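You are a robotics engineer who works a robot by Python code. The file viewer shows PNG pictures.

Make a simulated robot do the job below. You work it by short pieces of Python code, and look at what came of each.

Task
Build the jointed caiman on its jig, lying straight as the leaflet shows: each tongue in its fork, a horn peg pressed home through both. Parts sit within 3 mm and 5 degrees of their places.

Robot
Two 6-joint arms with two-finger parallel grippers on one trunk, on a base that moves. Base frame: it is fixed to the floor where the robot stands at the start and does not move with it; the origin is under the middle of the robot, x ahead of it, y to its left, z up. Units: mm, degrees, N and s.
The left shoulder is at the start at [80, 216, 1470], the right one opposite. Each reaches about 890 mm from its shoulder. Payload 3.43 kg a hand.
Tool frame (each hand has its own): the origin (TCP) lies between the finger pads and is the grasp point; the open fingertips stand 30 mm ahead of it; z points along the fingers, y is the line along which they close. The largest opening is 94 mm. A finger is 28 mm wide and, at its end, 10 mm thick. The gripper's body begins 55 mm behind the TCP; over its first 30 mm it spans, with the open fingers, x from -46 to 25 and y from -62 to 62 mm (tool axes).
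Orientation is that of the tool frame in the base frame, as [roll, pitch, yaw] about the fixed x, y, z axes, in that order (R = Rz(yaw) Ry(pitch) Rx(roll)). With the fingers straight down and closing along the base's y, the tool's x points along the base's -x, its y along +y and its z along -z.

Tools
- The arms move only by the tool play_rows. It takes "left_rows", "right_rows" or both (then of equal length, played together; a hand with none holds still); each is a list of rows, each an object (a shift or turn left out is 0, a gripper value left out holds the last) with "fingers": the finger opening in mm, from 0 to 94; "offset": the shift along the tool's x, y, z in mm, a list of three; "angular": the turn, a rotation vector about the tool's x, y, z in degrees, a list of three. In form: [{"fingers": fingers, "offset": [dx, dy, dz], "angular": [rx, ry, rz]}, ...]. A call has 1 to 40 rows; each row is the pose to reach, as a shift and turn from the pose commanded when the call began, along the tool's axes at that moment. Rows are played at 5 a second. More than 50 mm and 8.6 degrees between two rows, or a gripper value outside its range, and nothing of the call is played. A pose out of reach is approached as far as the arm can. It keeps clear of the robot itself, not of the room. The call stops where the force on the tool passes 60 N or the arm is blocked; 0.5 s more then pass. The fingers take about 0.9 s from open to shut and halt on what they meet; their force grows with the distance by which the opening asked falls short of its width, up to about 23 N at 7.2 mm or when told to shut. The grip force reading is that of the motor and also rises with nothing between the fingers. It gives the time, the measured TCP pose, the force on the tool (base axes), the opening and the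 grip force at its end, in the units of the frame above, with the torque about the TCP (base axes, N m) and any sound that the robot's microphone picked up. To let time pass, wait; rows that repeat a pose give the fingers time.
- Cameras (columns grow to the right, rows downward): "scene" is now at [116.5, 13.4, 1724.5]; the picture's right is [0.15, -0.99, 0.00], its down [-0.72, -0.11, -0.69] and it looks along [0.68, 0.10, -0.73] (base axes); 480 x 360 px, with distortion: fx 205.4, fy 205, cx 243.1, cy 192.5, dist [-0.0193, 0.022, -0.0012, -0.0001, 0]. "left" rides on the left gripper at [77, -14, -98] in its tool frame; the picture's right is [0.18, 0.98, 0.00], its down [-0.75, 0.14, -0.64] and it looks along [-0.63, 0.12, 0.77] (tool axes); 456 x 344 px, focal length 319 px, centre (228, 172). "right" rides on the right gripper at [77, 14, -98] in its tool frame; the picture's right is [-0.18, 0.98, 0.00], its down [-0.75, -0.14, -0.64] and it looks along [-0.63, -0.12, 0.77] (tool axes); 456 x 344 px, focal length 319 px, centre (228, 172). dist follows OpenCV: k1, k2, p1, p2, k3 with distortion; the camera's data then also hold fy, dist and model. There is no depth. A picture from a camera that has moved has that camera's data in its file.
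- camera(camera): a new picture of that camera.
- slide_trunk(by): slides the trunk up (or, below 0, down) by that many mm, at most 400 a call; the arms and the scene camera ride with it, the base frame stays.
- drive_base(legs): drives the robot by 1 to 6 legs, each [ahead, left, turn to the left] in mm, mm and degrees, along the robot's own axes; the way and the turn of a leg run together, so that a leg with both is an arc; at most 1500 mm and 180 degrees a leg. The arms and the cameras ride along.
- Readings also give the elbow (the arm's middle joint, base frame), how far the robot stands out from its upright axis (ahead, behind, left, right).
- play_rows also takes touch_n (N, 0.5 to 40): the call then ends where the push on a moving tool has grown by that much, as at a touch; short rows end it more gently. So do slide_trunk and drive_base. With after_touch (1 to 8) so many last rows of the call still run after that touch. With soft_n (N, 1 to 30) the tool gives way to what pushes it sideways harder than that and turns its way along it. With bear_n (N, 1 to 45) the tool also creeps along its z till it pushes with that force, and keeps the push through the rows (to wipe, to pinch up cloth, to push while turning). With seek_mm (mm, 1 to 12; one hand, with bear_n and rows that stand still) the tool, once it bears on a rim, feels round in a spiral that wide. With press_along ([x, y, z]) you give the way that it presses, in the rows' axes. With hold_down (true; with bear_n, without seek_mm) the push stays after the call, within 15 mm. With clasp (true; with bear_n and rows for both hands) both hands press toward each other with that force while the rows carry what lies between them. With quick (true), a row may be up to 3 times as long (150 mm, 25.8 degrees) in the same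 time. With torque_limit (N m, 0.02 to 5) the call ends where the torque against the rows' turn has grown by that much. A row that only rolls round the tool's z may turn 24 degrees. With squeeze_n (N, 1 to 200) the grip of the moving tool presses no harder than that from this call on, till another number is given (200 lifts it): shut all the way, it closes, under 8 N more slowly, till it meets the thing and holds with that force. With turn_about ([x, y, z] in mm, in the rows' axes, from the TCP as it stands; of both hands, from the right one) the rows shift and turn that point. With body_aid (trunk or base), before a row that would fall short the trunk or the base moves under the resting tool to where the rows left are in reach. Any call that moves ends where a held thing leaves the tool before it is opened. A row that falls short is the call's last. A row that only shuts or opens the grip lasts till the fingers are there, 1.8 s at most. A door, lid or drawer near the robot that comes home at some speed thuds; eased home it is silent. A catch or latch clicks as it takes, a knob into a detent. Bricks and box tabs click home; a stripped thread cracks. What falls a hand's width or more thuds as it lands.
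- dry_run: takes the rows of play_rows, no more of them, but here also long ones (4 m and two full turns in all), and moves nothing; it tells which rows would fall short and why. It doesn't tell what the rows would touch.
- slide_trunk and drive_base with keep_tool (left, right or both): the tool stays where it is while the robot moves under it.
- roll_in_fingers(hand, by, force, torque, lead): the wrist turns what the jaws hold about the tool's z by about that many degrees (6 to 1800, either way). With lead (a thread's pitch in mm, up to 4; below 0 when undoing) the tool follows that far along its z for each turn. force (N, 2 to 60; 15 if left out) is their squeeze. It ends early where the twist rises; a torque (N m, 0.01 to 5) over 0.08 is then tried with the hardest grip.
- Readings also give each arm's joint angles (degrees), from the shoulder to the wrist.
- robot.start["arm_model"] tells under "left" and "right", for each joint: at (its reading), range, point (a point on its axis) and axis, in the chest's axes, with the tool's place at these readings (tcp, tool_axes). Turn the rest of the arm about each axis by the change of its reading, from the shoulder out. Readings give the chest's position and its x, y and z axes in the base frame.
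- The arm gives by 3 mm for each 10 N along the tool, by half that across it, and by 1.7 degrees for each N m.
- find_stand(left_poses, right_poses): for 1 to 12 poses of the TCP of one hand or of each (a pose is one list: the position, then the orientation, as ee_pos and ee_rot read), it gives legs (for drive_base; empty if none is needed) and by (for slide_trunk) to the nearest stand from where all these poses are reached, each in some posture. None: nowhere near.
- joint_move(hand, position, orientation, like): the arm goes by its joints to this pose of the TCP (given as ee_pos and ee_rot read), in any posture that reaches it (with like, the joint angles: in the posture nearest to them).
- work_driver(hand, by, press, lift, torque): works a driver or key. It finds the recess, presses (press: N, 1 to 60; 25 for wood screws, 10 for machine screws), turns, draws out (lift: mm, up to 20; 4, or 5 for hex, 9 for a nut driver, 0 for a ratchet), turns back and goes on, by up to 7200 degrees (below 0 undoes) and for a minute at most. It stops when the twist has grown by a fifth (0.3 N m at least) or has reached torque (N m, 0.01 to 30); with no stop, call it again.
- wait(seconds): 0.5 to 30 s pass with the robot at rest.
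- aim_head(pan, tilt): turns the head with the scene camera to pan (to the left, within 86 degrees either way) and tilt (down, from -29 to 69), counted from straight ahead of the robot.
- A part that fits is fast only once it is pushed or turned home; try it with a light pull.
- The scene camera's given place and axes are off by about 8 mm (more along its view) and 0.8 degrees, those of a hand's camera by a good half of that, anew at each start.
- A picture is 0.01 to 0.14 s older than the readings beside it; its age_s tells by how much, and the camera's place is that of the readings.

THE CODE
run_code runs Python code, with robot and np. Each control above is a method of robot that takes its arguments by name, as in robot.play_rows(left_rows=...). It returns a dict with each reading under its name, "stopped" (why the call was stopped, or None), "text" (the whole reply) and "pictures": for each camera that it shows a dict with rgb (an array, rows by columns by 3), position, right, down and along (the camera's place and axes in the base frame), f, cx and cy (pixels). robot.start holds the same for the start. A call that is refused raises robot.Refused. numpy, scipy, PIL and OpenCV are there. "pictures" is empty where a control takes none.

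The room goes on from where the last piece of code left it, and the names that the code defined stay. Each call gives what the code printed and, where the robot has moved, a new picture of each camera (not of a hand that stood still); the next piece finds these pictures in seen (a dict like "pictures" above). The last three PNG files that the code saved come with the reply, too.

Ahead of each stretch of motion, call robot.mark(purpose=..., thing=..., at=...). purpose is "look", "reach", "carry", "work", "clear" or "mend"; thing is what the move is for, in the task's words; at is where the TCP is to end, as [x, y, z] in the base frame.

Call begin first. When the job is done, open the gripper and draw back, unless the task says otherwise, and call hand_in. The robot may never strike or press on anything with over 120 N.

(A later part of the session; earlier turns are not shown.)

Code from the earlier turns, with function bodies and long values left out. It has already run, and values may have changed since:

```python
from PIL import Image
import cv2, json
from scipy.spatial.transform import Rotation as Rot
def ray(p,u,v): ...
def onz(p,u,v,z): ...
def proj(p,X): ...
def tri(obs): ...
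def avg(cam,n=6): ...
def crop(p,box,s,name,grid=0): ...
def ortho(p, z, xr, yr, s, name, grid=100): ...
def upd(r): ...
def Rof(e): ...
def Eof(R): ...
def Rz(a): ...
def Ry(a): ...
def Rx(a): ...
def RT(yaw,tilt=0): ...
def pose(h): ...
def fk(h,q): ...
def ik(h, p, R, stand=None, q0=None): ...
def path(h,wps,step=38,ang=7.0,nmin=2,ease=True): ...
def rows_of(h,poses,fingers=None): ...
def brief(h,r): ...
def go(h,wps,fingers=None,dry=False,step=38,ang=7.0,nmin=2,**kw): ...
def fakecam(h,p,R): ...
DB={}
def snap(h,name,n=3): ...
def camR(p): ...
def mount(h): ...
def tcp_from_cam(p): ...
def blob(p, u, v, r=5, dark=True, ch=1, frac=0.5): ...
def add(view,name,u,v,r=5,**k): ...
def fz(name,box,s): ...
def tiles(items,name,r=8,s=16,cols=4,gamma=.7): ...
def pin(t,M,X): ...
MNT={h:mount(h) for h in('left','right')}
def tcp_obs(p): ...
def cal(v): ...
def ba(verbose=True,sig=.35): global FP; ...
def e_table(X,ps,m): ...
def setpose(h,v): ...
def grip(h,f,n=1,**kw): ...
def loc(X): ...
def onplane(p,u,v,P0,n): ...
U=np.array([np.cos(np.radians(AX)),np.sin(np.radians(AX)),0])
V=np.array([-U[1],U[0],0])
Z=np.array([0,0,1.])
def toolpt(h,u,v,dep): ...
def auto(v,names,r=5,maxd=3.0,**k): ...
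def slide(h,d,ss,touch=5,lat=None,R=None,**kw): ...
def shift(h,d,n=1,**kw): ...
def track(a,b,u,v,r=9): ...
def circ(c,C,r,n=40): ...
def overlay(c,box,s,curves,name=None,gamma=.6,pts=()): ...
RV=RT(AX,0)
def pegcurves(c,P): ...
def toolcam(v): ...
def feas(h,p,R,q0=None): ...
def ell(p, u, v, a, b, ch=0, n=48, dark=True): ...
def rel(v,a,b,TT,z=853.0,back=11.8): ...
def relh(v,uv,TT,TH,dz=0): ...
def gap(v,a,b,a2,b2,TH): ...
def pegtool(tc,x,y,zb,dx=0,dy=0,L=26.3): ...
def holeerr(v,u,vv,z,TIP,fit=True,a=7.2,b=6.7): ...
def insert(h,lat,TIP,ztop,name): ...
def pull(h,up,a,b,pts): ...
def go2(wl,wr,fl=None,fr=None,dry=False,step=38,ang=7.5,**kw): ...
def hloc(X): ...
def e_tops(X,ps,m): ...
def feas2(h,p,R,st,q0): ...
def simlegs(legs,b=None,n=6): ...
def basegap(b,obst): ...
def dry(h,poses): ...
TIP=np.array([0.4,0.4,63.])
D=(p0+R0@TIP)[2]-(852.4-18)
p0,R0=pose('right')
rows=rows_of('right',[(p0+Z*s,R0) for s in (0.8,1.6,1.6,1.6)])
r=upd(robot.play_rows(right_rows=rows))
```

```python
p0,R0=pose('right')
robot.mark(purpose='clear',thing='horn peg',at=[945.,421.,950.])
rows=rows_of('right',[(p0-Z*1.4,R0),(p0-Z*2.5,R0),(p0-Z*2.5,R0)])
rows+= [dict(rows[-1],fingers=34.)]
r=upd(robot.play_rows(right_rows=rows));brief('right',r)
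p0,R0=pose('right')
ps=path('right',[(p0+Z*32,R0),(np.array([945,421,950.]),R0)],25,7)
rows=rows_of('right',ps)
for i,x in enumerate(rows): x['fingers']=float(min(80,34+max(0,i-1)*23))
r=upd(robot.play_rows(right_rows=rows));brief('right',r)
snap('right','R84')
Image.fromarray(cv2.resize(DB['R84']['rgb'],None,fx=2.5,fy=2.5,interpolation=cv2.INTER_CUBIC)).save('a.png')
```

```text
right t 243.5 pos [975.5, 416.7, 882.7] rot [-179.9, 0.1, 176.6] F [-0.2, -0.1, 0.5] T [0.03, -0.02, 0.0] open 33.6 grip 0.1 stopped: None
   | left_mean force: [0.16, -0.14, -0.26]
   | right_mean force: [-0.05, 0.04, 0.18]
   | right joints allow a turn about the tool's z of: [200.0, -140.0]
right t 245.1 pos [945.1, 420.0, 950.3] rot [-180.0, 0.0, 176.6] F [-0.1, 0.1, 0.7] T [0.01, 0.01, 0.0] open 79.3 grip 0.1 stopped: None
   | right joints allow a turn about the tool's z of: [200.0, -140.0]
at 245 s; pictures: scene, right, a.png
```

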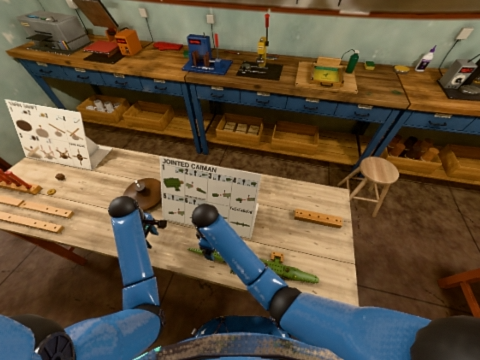

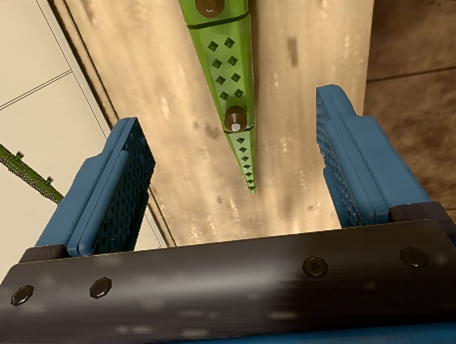

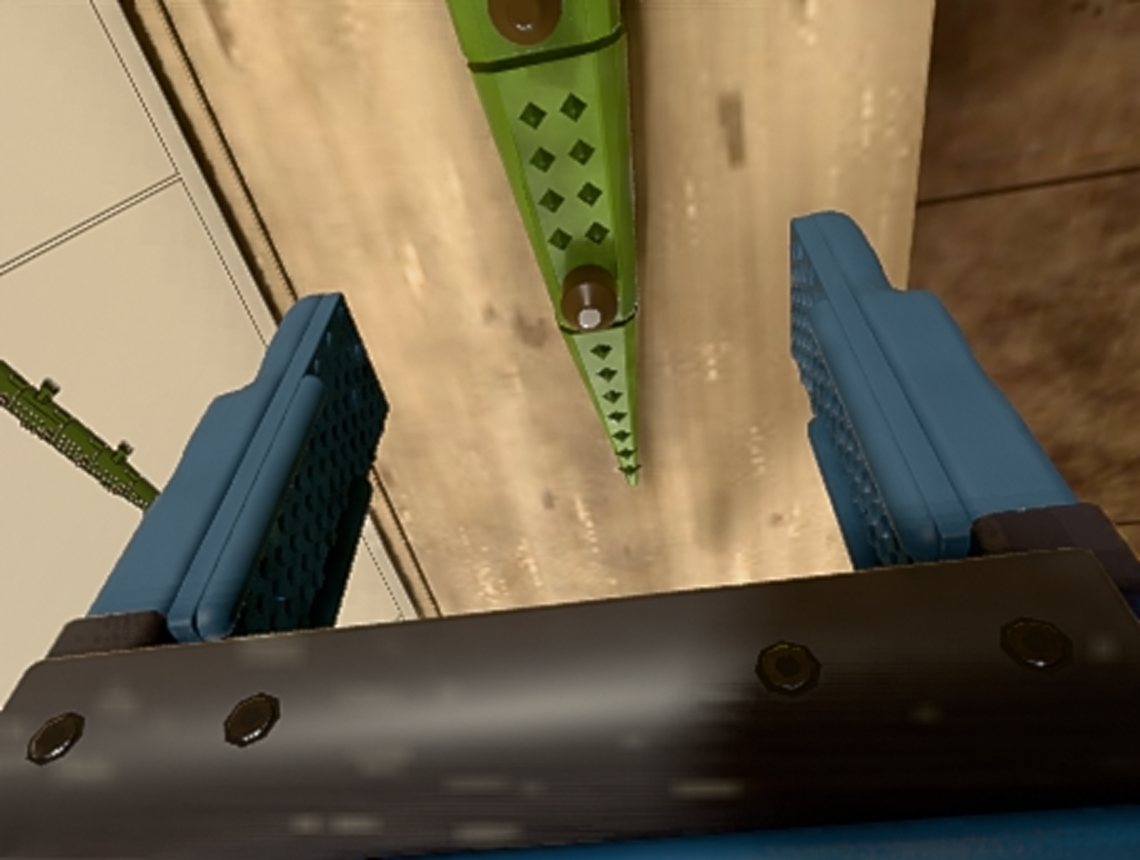

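```python
import inspect
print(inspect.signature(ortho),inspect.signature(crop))
c=cal('R84')
J1=np.array([657.7,435.7,853.2])
def rep(nm,u,v,z):
    P=onz(c,u/2.5-.3,v/2.5-.3,z);print(nm,P.round(1),'s',((P-J1)@U).round(1),'lat',((P-J1)@V).round(2))
rep('peg4',526,22,867.5);rep('peg5',589,318,866.7)
rep('tail sc1',552.5,110,855);rep('tail sc4',578,235.5,854)
rep('tip sc1',602,351,850);rep('tip sc4',618,416,843);rep('tip sc7',630,468,834);rep('tip end',633,484,828);rep('tip end',633,484,840)
line=lambda z:proj(c,np.array([J1+U*s+Z*(z-853.2) for s in np.linspace(235,420,20)]))
overlay(c,(170,0,290,210),5,[line(853),line(830)],'a.png');
```

```text
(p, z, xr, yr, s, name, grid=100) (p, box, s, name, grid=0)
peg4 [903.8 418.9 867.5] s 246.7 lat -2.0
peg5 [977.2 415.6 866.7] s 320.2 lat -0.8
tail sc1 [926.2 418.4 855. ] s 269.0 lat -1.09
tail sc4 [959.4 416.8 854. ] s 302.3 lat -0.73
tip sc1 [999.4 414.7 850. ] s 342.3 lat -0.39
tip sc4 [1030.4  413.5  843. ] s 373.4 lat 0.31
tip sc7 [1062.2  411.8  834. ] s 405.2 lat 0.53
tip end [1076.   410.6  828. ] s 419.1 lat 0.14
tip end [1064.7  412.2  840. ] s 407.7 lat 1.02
at 245 s; pictures: a.png
```

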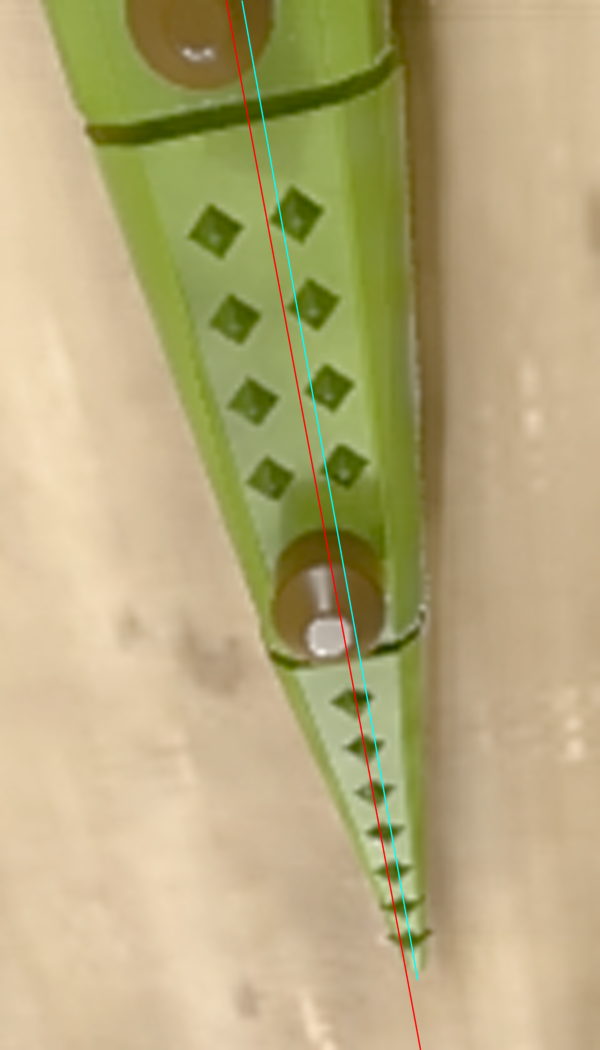

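```python
Rb=RV@Rot.from_rotvec([0,-8,0],degrees=True).as_matrix()
for P in [(640,430,1090),(650,420,1070),(630,400,1080)]:
    P=np.array(P,float)
    t,M=MNT['right'];C=Rb@M
    cc=dict(position=P+Rb@t,right=C[:,0],down=C[:,1],along=C[:,2],f=319.1,cx=228,cy=172)
    print(P,proj(cc,np.array([J1,J1+84*U,J1+320*U,J1+420*U-25*Z])).round())
    go('right',[(np.array([880,423,1000.]),RV),(P,Rb)],fingers=90,dry=True)
```

```text
[ 640.  430. 1090.] [[235.  -4.]
 [247.  75.]
 [266. 201.]
 [269. 221.]]
10 right hand would fall short: row 2, 3, 4, 5, 6, 7, 8, 9, 10 (row 2: joint 5 at its end (1 is at the shoulder); short by 7.0 mm and 0.0 degrees; no clear posture reaches the last pose from here; with body_aid the robot looks for a place from which the rows are in reach)
[ 650.  420. 1070.] [[244. -11.]
 [255.  75.]
 [272. 206.]
 [275. 226.]]
10 right hand would fall short: row 2, 3, 4, 5, 6, 7, 8, 9, 10 (row 2: joint 5 at its end (1 is at the shoulder); short by 6.0 mm and 0.0 degrees; no clear posture reaches the last pose from here; it does with the base -300.0 mm ahead and 0.0 to the left; with body_aid the robot looks for a place from which the rows are in reach)
[ 630.  400. 1080.] [[269.   3.]
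 [275.  82.]
 [285. 206.]
 [286. 226.]]
11 right hand would fall short: row 3, 4, 5, 6, 7, 8, 9, 10, 11 (row 3: joint 5 at its end (1 is at the shoulder); short by 34.0 mm and 0.0 degrees; no clear posture reaches the last pose from here; it does with the base -300.0 mm ahead and 0.0 to the left; it does with the tool turned by [-22.0, -20.0, -3.0] degrees about the base axes; with body_aid the robot looks for a place from which the rows are in reach)
at 245 s; pictures: scene
```

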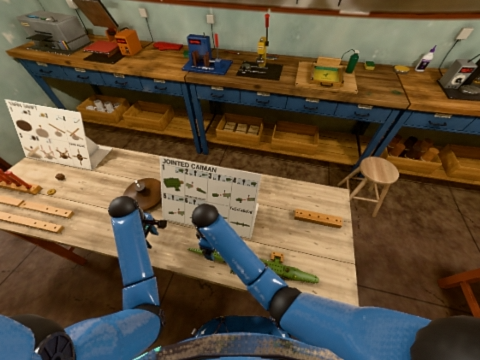

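```python
t,M=MNT['right']
for tilt,lean,cz,cs in [(-22,0,1040,-75),(-20,-12,1060,-80),(-18,-20,1080,-85)]:
    Rb=Rot.from_rotvec(U*lean,degrees=True).as_matrix()@RV@Rot.from_rotvec([0,tilt,0],degrees=True).as_matrix()
    Cc=J1+U*cs;Cc[2]=cz
    P=Cc-Rb@t;C=Rb@M
    cc=dict(position=Cc,right=C[:,0],down=C[:,1],along=C[:,2],f=319.1,cx=228,cy=172)
    print(tilt,lean,P.round(),Rb[:,2],proj(cc,np.array([J1,J1+84*U,J1+320*U,J1+420*U-25*Z])).round().tolist())
    go('right',[(P,Rb)],fingers=90,dry=True)
```

```text
-22 0 [692. 418. 979.] [ 0.37 -0.02 -0.93] [[232.0, -93.0], [250.0, 47.0], [269.0, 187.0], [270.0, 199.0]]
8 every row is in reach
-20 -12 [684. 406. 999.] [ 0.33 -0.22 -0.92] [[315.0, -96.0], [308.0, 40.0], [300.0, 186.0], [300.0, 200.0]]
9 every row is in reach
-18 -20 [ 676.  397. 1020.] [ 0.29 -0.34 -0.89] [[375.0, -90.0], [352.0, 42.0], [326.0, 189.0], [323.0, 205.0]]
9 every row is in reach
at 245 s; pictures: scene
```

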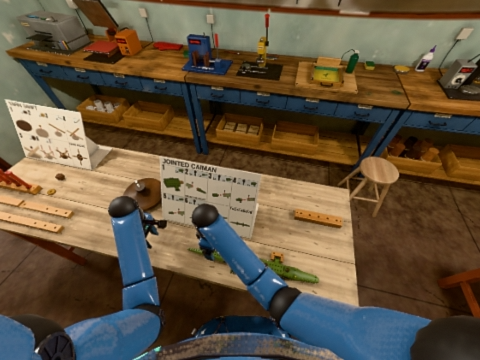

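```python
Rb=Rot.from_rotvec(U*-5,degrees=True).as_matrix()@RV@Rot.from_rotvec([0,-22,0],degrees=True).as_matrix()
Cc=J1+U*-150;Cc[2]=1058
P=Cc-Rb@t;print(P)
r=go('right',[(P,Rb)],fingers=90,dry=True)
if 'every row' in r['text']:
    robot.mark(purpose='clear',thing='jointed caiman',at=[float(x) for x in P])
    go('right',[(P,Rb)],fingers=90)
    snap('right','R85',5)
    Image.fromarray(cv2.resize(DB['R85']['rgb'][0:260,150:380],None,fx=4,fy=4,interpolation=cv2.INTER_CUBIC)).save('a.png')
    rs=[robot.camera(camera='scene') for i in range(6)]
    SC=dict(rs[-1]['pictures']['scene']);SC['rgb']=np.mean([x['pictures']['scene']['rgb'].astype(float) for x in rs],0).round().astype(np.uint8)
    Image.fromarray(cv2.resize(SC['rgb'][200:310,140:350],None,fx=6,fy=6,interpolation=cv2.INTER_CUBIC)).save('b.png')
```

```text
[616.34 417.68 998.13]
10 every row is in reach
right t 247.5 pos [616.2, 420.9, 1000.2] rot [-174.2, 22.0, 178.5] F [0.1, -0.1, -0.1] T [-0.03, -0.02, -0.04] open 89.6 grip 0.1 stopped: None
   | right joints allow a turn about the tool's z of: [250.0, -80.0]
at 247 s; pictures: scene, right, a.png, b.png
```

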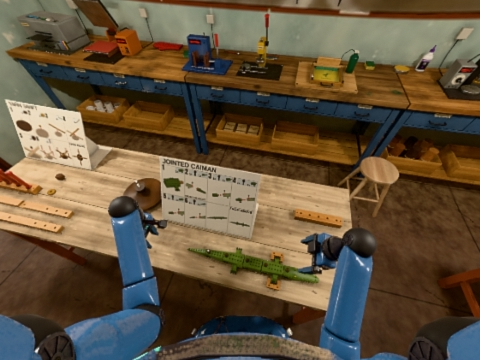

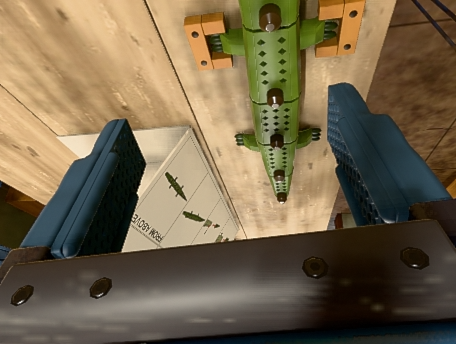

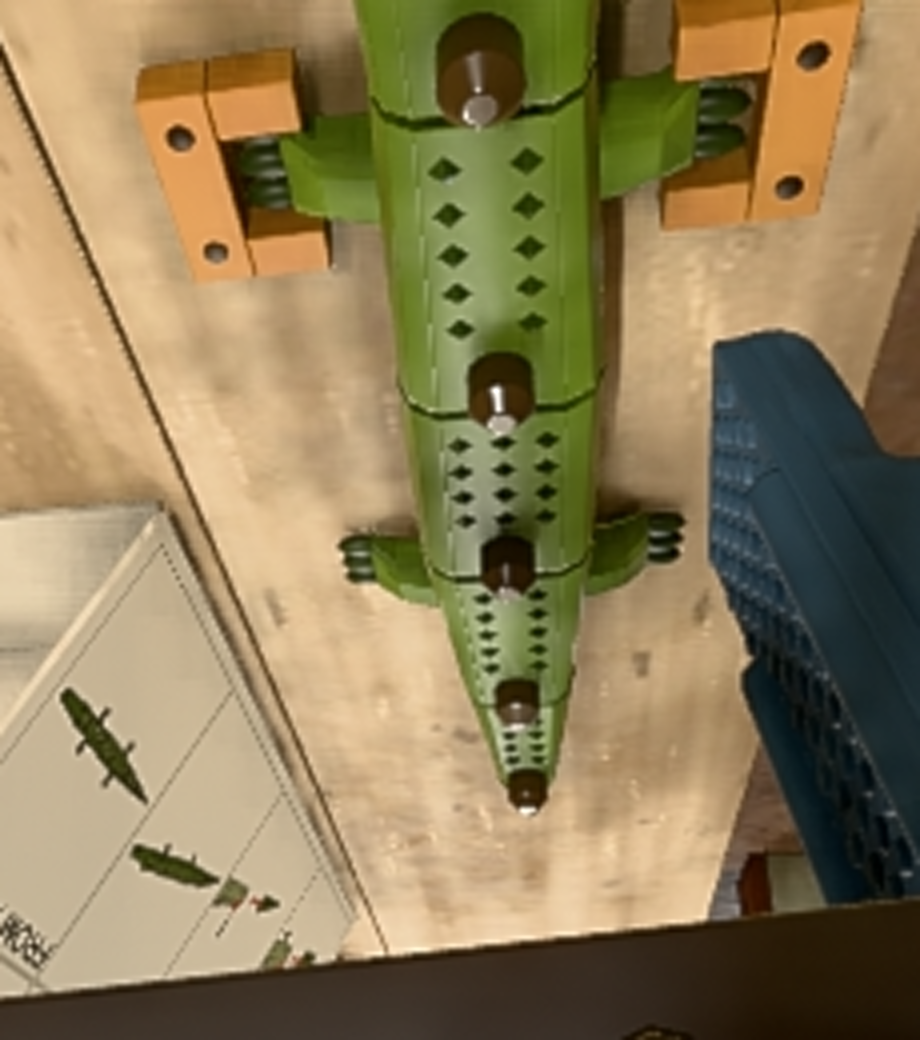

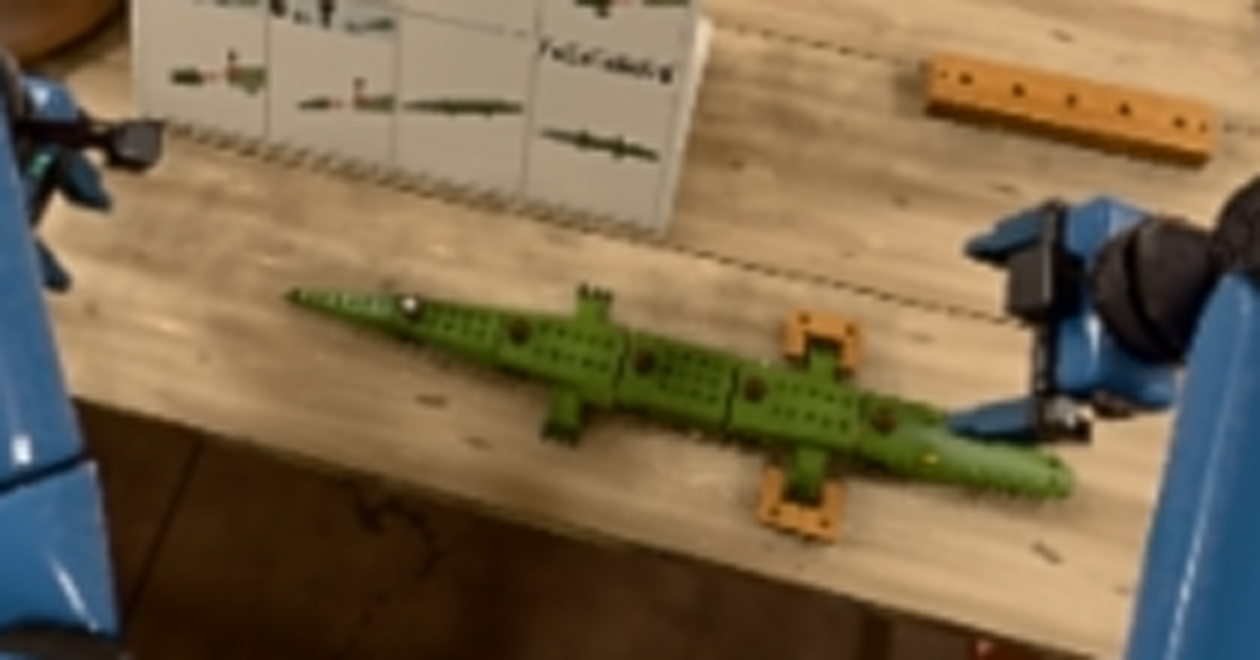

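```python
c=cal('R85')
def W(x,y,z): return onz(c,150+x/4-.375,y/4-.375,z)
pegs=np.array([W(x,y,867.3) for x,y in [(479,108),(500,424),(507,591),(517,717),(528,808)]])
print(pegs.round(1))
def lat(P,O,u): 
    v=np.array([-u[1],u[0],0]);return ((P-O)@u).round(1),((P-O)@v).round(2)
u1=pegs[1]-pegs[0];u1[2]=0;u1/=np.linalg.norm(u1);print('chest pegs ang',np.degrees(np.arctan2(u1[1],u1[0])),lat(pegs,pegs[0],u1))
# chest scutes
Ls=[(444,169),(449,214),(453,256),(456,293),(459,329)];Rs=[(526,160),(528,205),(529,247),(531,286),(532,322)]
mid=np.array([(W(*a,855)+W(*b,855))/2 for a,b in zip(Ls,Rs)]);k=np.polyfit(mid[:,0],mid[:,1],1);print('chest scutes ang',np.degrees(np.arctan(k[0])),mid.round(1))
for zj in (830,835,840):
    S=[W(x,y,zj) for x,y in [(180,138),(215,252),(812,55),(790,187)]]
    a=(S[2]+S[3])/2-(S[0]+S[1])/2
    print(zj,'jig ang',np.degrees(np.arctan2(a[1],a[0]))-90,'centre',np.mean(S,0).round(1),np.linalg.norm(a).round(1),[np.degrees(np.arctan2(*(S[i+1]-S[i])[1::-1])).round(2) for i in (0,2)])
print('vs AX',lat(pegs,pegs[0],U))
overlay(c,(240,0,320,215),6,[proj(c,np.array([pegs[0]+U*s for s in np.linspace(-10,340,10)])),proj(c,np.array([pegs[0]+U*s-14*Z for s in np.linspace(-10,340,10)]))],'a.png');
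```

```text
[[657.4 435.4 867.3]
 [742.3 430.2 867.3]
 [814.8 424.6 867.3]
 [894.4 420.  867.3]
 [974.2 416.9 867.3]]
chest pegs ang -3.5212720153317503 (array([  0. ,  85.1, 157.8, 237.5, 317.4]), array([ 0.  , -0.  , -1.14, -0.82,  0.95]))
chest scutes ang -3.507730761819955 [[679.7 434.2 855. ]
 [690.7 433.7 855. ]
 [701.7 433.  855. ]
 [712.4 432.3 855. ]
 [723.3 431.6 855. ]]
830 jig ang -3.2201794788331313 centre [700.3 433.2 830. ] 129.1 [np.float64(-3.7), np.float64(-2.38)]
835 jig ang -3.2201794788331313 centre [696.1 433.5 835. ] 126.3 [np.float64(-3.7), np.float64(-2.38)]
840 jig ang -3.2201794788331313 centre [691.9 433.8 840. ] 123.5 [np.float64(-3.7), np.float64(-2.38)]
vs AX (array([  0. ,  85.1, 157.8, 237.5, 317.4]), array([ 0.  , -0.11, -1.33, -1.11,  0.56]))
at 247 s; pictures: a.png
```

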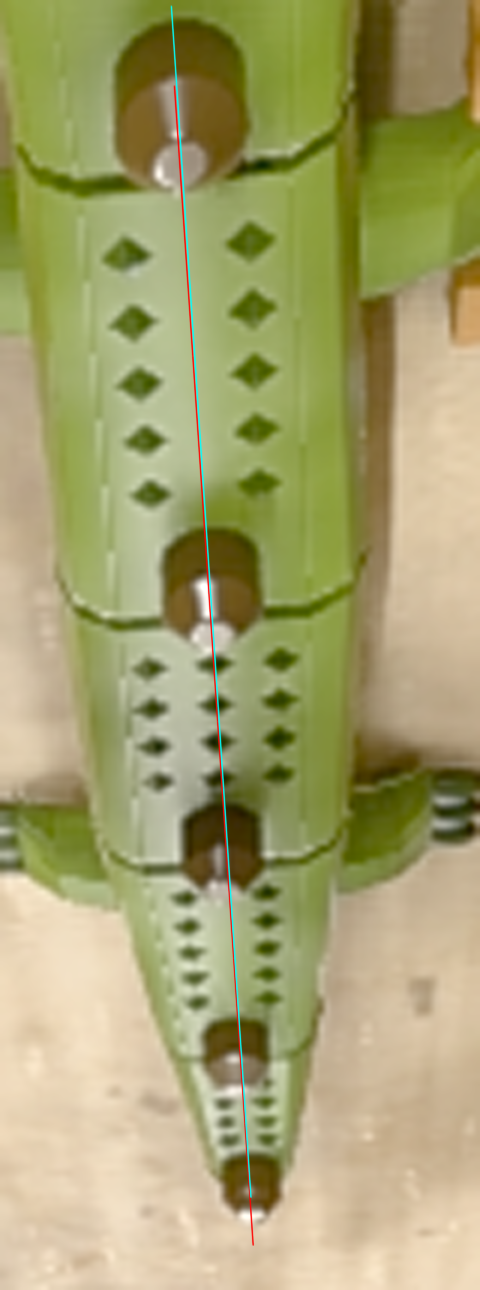

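```python
g=cv2.resize(c['rgb'].astype(np.float32),None,fx=6,fy=6,interpolation=cv2.INTER_CUBIC)[:,:,1]
def blob(x,y,rx,ry):
    X,Y=x+240*6,y
    for it in range(4):
        X0,Y0=int(round(X)),int(round(Y))
        w=g[Y0-ry:Y0+ry+1,X0-rx:X0+rx+1]
        bg=np.linspace(w[:,0].mean(),w[:,-1].mean(),w.shape[1])[None]
        m=np.clip(1-w/bg-0.15,0,None)
        yy,xx=np.mgrid[-ry:ry+1,-rx:rx+1]
        X,Y=X0+(m*xx).sum()/m.sum(),Y0+(m*yy).sum()/m.sum()
    return (X+.5)/6-.5,(Y+.5)/6-.5
parts={'chest':([(125,254),(131,322),(138,383),(144,440),(149,493)],[(249,241),(252,308),(254,371),(256,429),(258,482)],30,22),
'belly':([(149,668),(151,708),(154,746),(158,781)],[(280,659),(280,700),(279,738),(278,774)],22,15),
'hips':([(184,898),(188,926),(190,953),(193,978),(197,1002)],[(266,892),(267,921),(267,948),(267,974),(268,998)],18,11),
'tail':([(223,1104),(226,1123),(228,1140)],[(263,1101),(264,1120),(265,1138)],15,8)}
O=None;res={}
for k,(L,Rr,rx,ry) in parts.items():
    m=np.array([(onz(c,*blob(*a,rx,ry),854.5)+onz(c,*blob(*b,rx,ry),854.5))/2 for a,b in zip(L,Rr)])
    if O is None:O=m.mean(0)
    s,l=(m-O)@U,(m-O)@V;res[k]=(s,l)
    print(k,s.round(1),l.round(2),'ang',np.degrees(np.polyfit(s,l,1)[0]).round(2))
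S=[]
for x,y in [(180,138),(215,252),(812,55),(790,187)]:
    q=ell(DB['R85'],150+x/4-.375,y/4-.375,3.4,3.2,1)[0];S.append(onz(c,*q,832));print(q,((S[-1]-O)@U).round(2),((S[-1]-O)@V).round(2))
# scene ortho
try:
    ortho(SC,850,(480,1120),(330,520),2,'b.png',grid=0)
except Exception as e: print(e)
print({k:v for k,v in SC.items() if k!='rgb'})
```

```text
chest [-21.9 -10.9  -0.   10.9  22. ] [-0.02 -0.03  0.    0.01  0.04] ang 0.08
belly [63.2 74.2 85.1 96. ] [-0.14 -0.5  -0.72 -0.79] ang -1.14
hips [136.5 147.7 158.8 169.8 181. ] [-1.08 -1.13 -1.21 -1.15 -1.1 ] ang -0.04
tail [233.2 244.3 255.2] [-0.16 -0.    0.22] ang 0.98
[194.55  34.19] -19.11 -63.91
[203.5   62.61] 12.59 -63.85
[352.9   13.49] -19.69 64.05
[346.8   46.41] 12.22 64.15
{'position': array([ 789.9,  693.2, 1673.2]), 'right': array([-0.99, -0.17, -0.  ]), 'down': array([-0.14,  0.8 , -0.59]), 'along': array([ 0.1 , -0.58, -0.81]), 'f': 205.4, 'cx': 243.1, 'cy': 192.5, 'fy': 205.0, 'dist': array([-0.02,  0.02, -0.  , -0.  ,  0.  ]), 'model': 'radial', 'age_s': 0.046}
at 247 s; pictures: b.png
```

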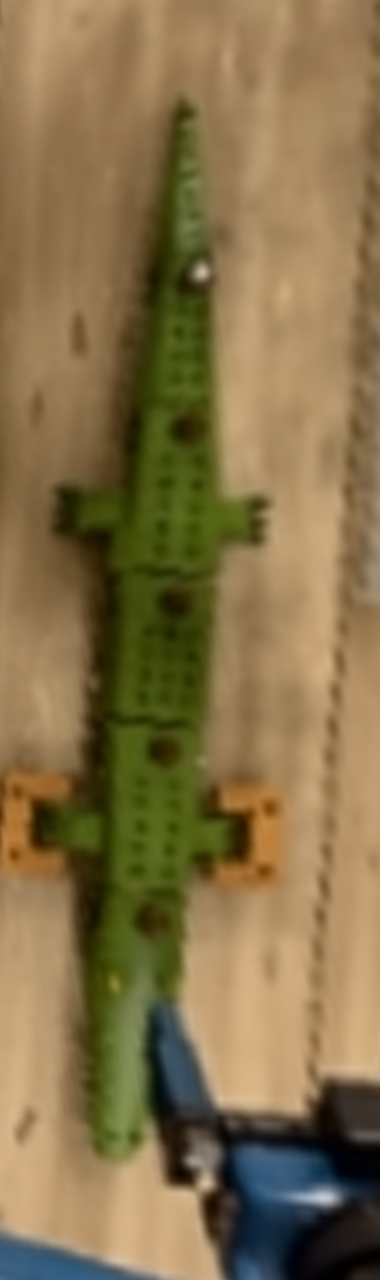

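```python
sn=J1-105*U;sn[2]=838
out=[]
for k in DB:
    try: cc=cal(k)
    except Exception as e: continue
    d=(sn-cc['position'])@cc['along']
    if d<=0: continue
    q=proj(cc,np.array([sn,J1]))
    if (5<q[0,0]<450) and (5<q[0,1]<235): out.append(k);print(k,cc['tcp'].round(),q.round().tolist(),round(d))
Image.fromarray(cv2.resize(SC['rgb'][250:295,265:325],None,fx=18,fy=18,interpolation=cv2.INTER_LANCZOS4)).save('a.png')
```

```text
L0 [ 456.  566. 1001.] [[79.0, 120.0], [79.0, 207.0]] 299
R13 [576. 440. 862.] [[216.0, 84.0], [249.0, 211.0]] 116
R14 [593. 440. 856.] [[202.0, 64.0], [245.0, 212.0]] 98
at 247 s; pictures: a.png
```

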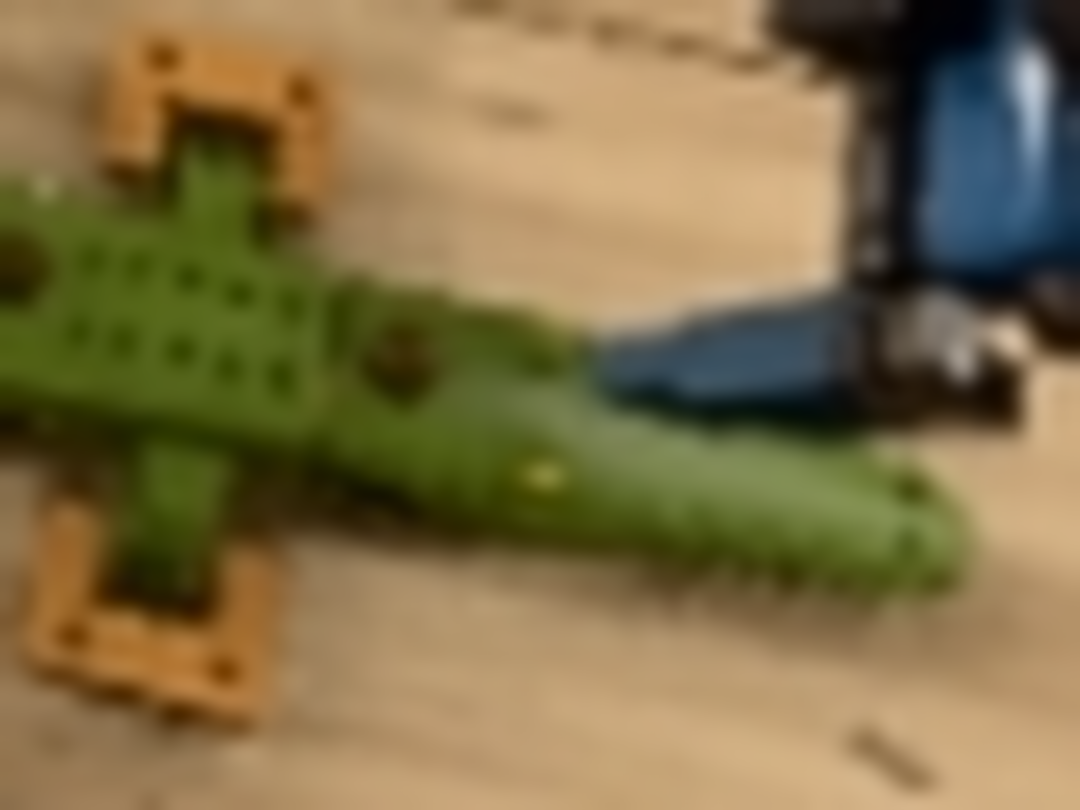

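```python
def WS(x,y,z): return onz(SC,265+x/18-.5,250+y/18-.5,z)
A=np.array([(WS(*a,854.5)+WS(*b,854.5))/2 for a,b in zip([(90,262),(137,268),(190,278),(240,292),(290,303)],[(80,328),(122,340),(178,351),(230,365),(280,378)])])
Os=A.mean(0);print(Os,((A-Os)@V).round(2))
# direction of the axis as the scene camera sees it: from chest scutes and pegs 2..5
pg=[onz(SC,140+x/6-.5,200+y/6-.5,863) for x,y in [(884,419),(754,387),(645,361),(518,329),(409,306)]]
pg=np.array(pg);print(((pg-Os)@U).round(1),((pg-Os)@V).round(2))
for z in (836,839,842,845):
    N=(WS(910,487,z)+WS(908,545,z))/2;print('nostrils',z,((N-Os)@U).round(1),((N-Os)@V).round(2))
for z in (848,851,854):
    N=(WS(540,475,z)+WS(555,345,z))/2;print('eyes',z,((N-Os)@U).round(1),((N-Os)@V).round(2))
ks=[k for k in ['R13','R14','R15','R16'] if k in DB]
Image.fromarray(np.vstack([np.hstack([DB[k]['rgb'] for k in ks[:2]]),np.hstack([DB[k]['rgb'] for k in ks[2:4]])])).save('a.png')
print([(k,DB[k]['tcp'].round().tolist()) for k in list(DB)[:40]])
```

```text
[707.31 443.4  854.5 ] [ 0.27 -0.01 -0.44  0.04  0.14]
[-46.   38.6 111.2 198.4 274.4] [ 0.66 -0.7  -1.27 -2.97 -1.43]
nostrils 836 -159.8 1.19
nostrils 839 -159.0 2.1
nostrils 842 -158.2 3.01
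nostrils 845 -157.4 3.91
eyes 848 -79.9 -0.03
eyes 851 -79.3 0.9
eyes 854 -78.8 1.82
[('L1', [865.0, 551.0, 1147.0]), ('R2', [642.0, -27.0, 980.0]), ('L0', [455.0, 566.0, 1001.0]), ('L2', [672.0, 481.0, 1022.0]), ('L3', [599.0, 450.0, 980.0]), ('L4', [544.0, 14.0, 980.0]), ('L5', [543.0, 12.0, 980.0]), ('R3', [590.0, -467.0, 980.0]), ('R4', [675.0, 76.0, 979.0]), ('L6', [283.0, 354.0, 980.0]), ('R5', [834.0, -0.0, 1004.0]), ('R6', [946.0, 1.0, 1037.0]), ('R7', [944.0, 1.0, 888.0]), ('R8', [958.0, -2.0, 855.0]), ('R9', [959.0, -1.0, 856.0]), ('R10', [958.0, -1.0, 1004.0]), ('L7', [594.0, 628.0, 981.0]), ('R11', [767.0, -116.0, 1005.0]), ('R12', [586.0, 346.0, 932.0]), ('R13', [576.0, 440.0, 862.0]), ('R14', [593.0, 440.0, 855.0]), ('R15', [625.0, 439.0, 857.0]), ('R16', [624.0, 438.0, 856.0]), ('R17', [623.0, 439.0, 856.0]), ('R18', [641.0, 412.0, 945.0]), ('R19', [568.0, 172.0, 953.0]), ('R20', [609.0, 163.0, 897.0]), ('R21', [606.0, 166.0, 890.0]), ('R22', [607.0, 166.0, 890.0]), ('R23', [661.0, 439.0, 936.0]), ('R24', [657.0, 436.0, 921.0]), ('R25', [656.0, 436.0, 896.0]), ('R26', [657.0, 436.0, 885.0]), ('R27', [657.0, 436.0, 889.0]), ('R28', [648.0, 409.0, 943.0]), ('R29', [500.0, 61.0, 901.0]), ('R30', [518.0, 72.0, 858.0]), ('R31', [518.0, 71.0, 857.0]), ('R32', [639.0, 190.0, 991.0]), ('R33', [651.0, 278.0, 992.0])]
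at 247 s; pictures: a.png
```

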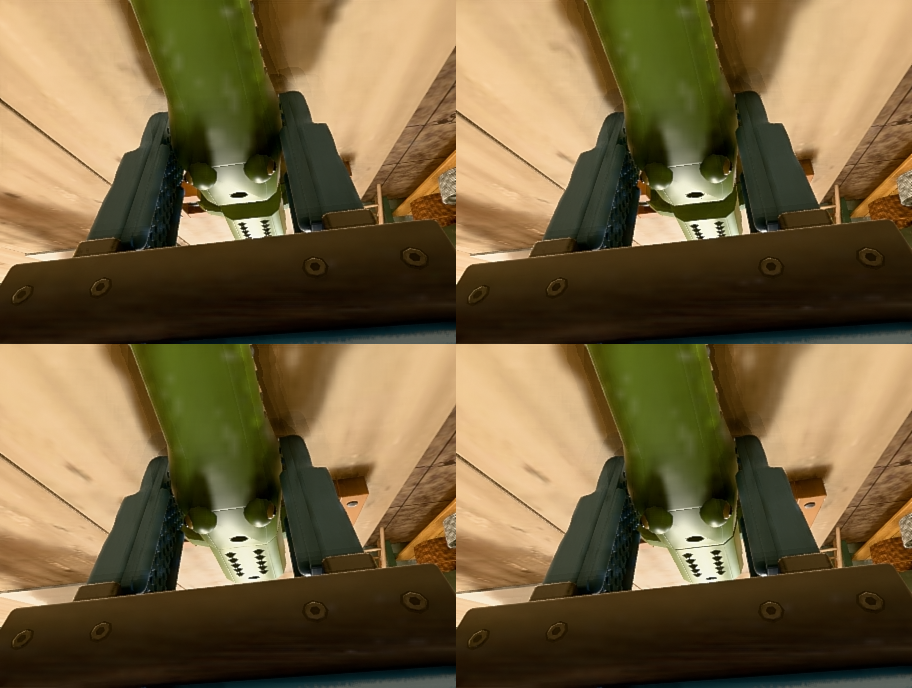

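Request:
hand_in()

```text
Handed in.
```

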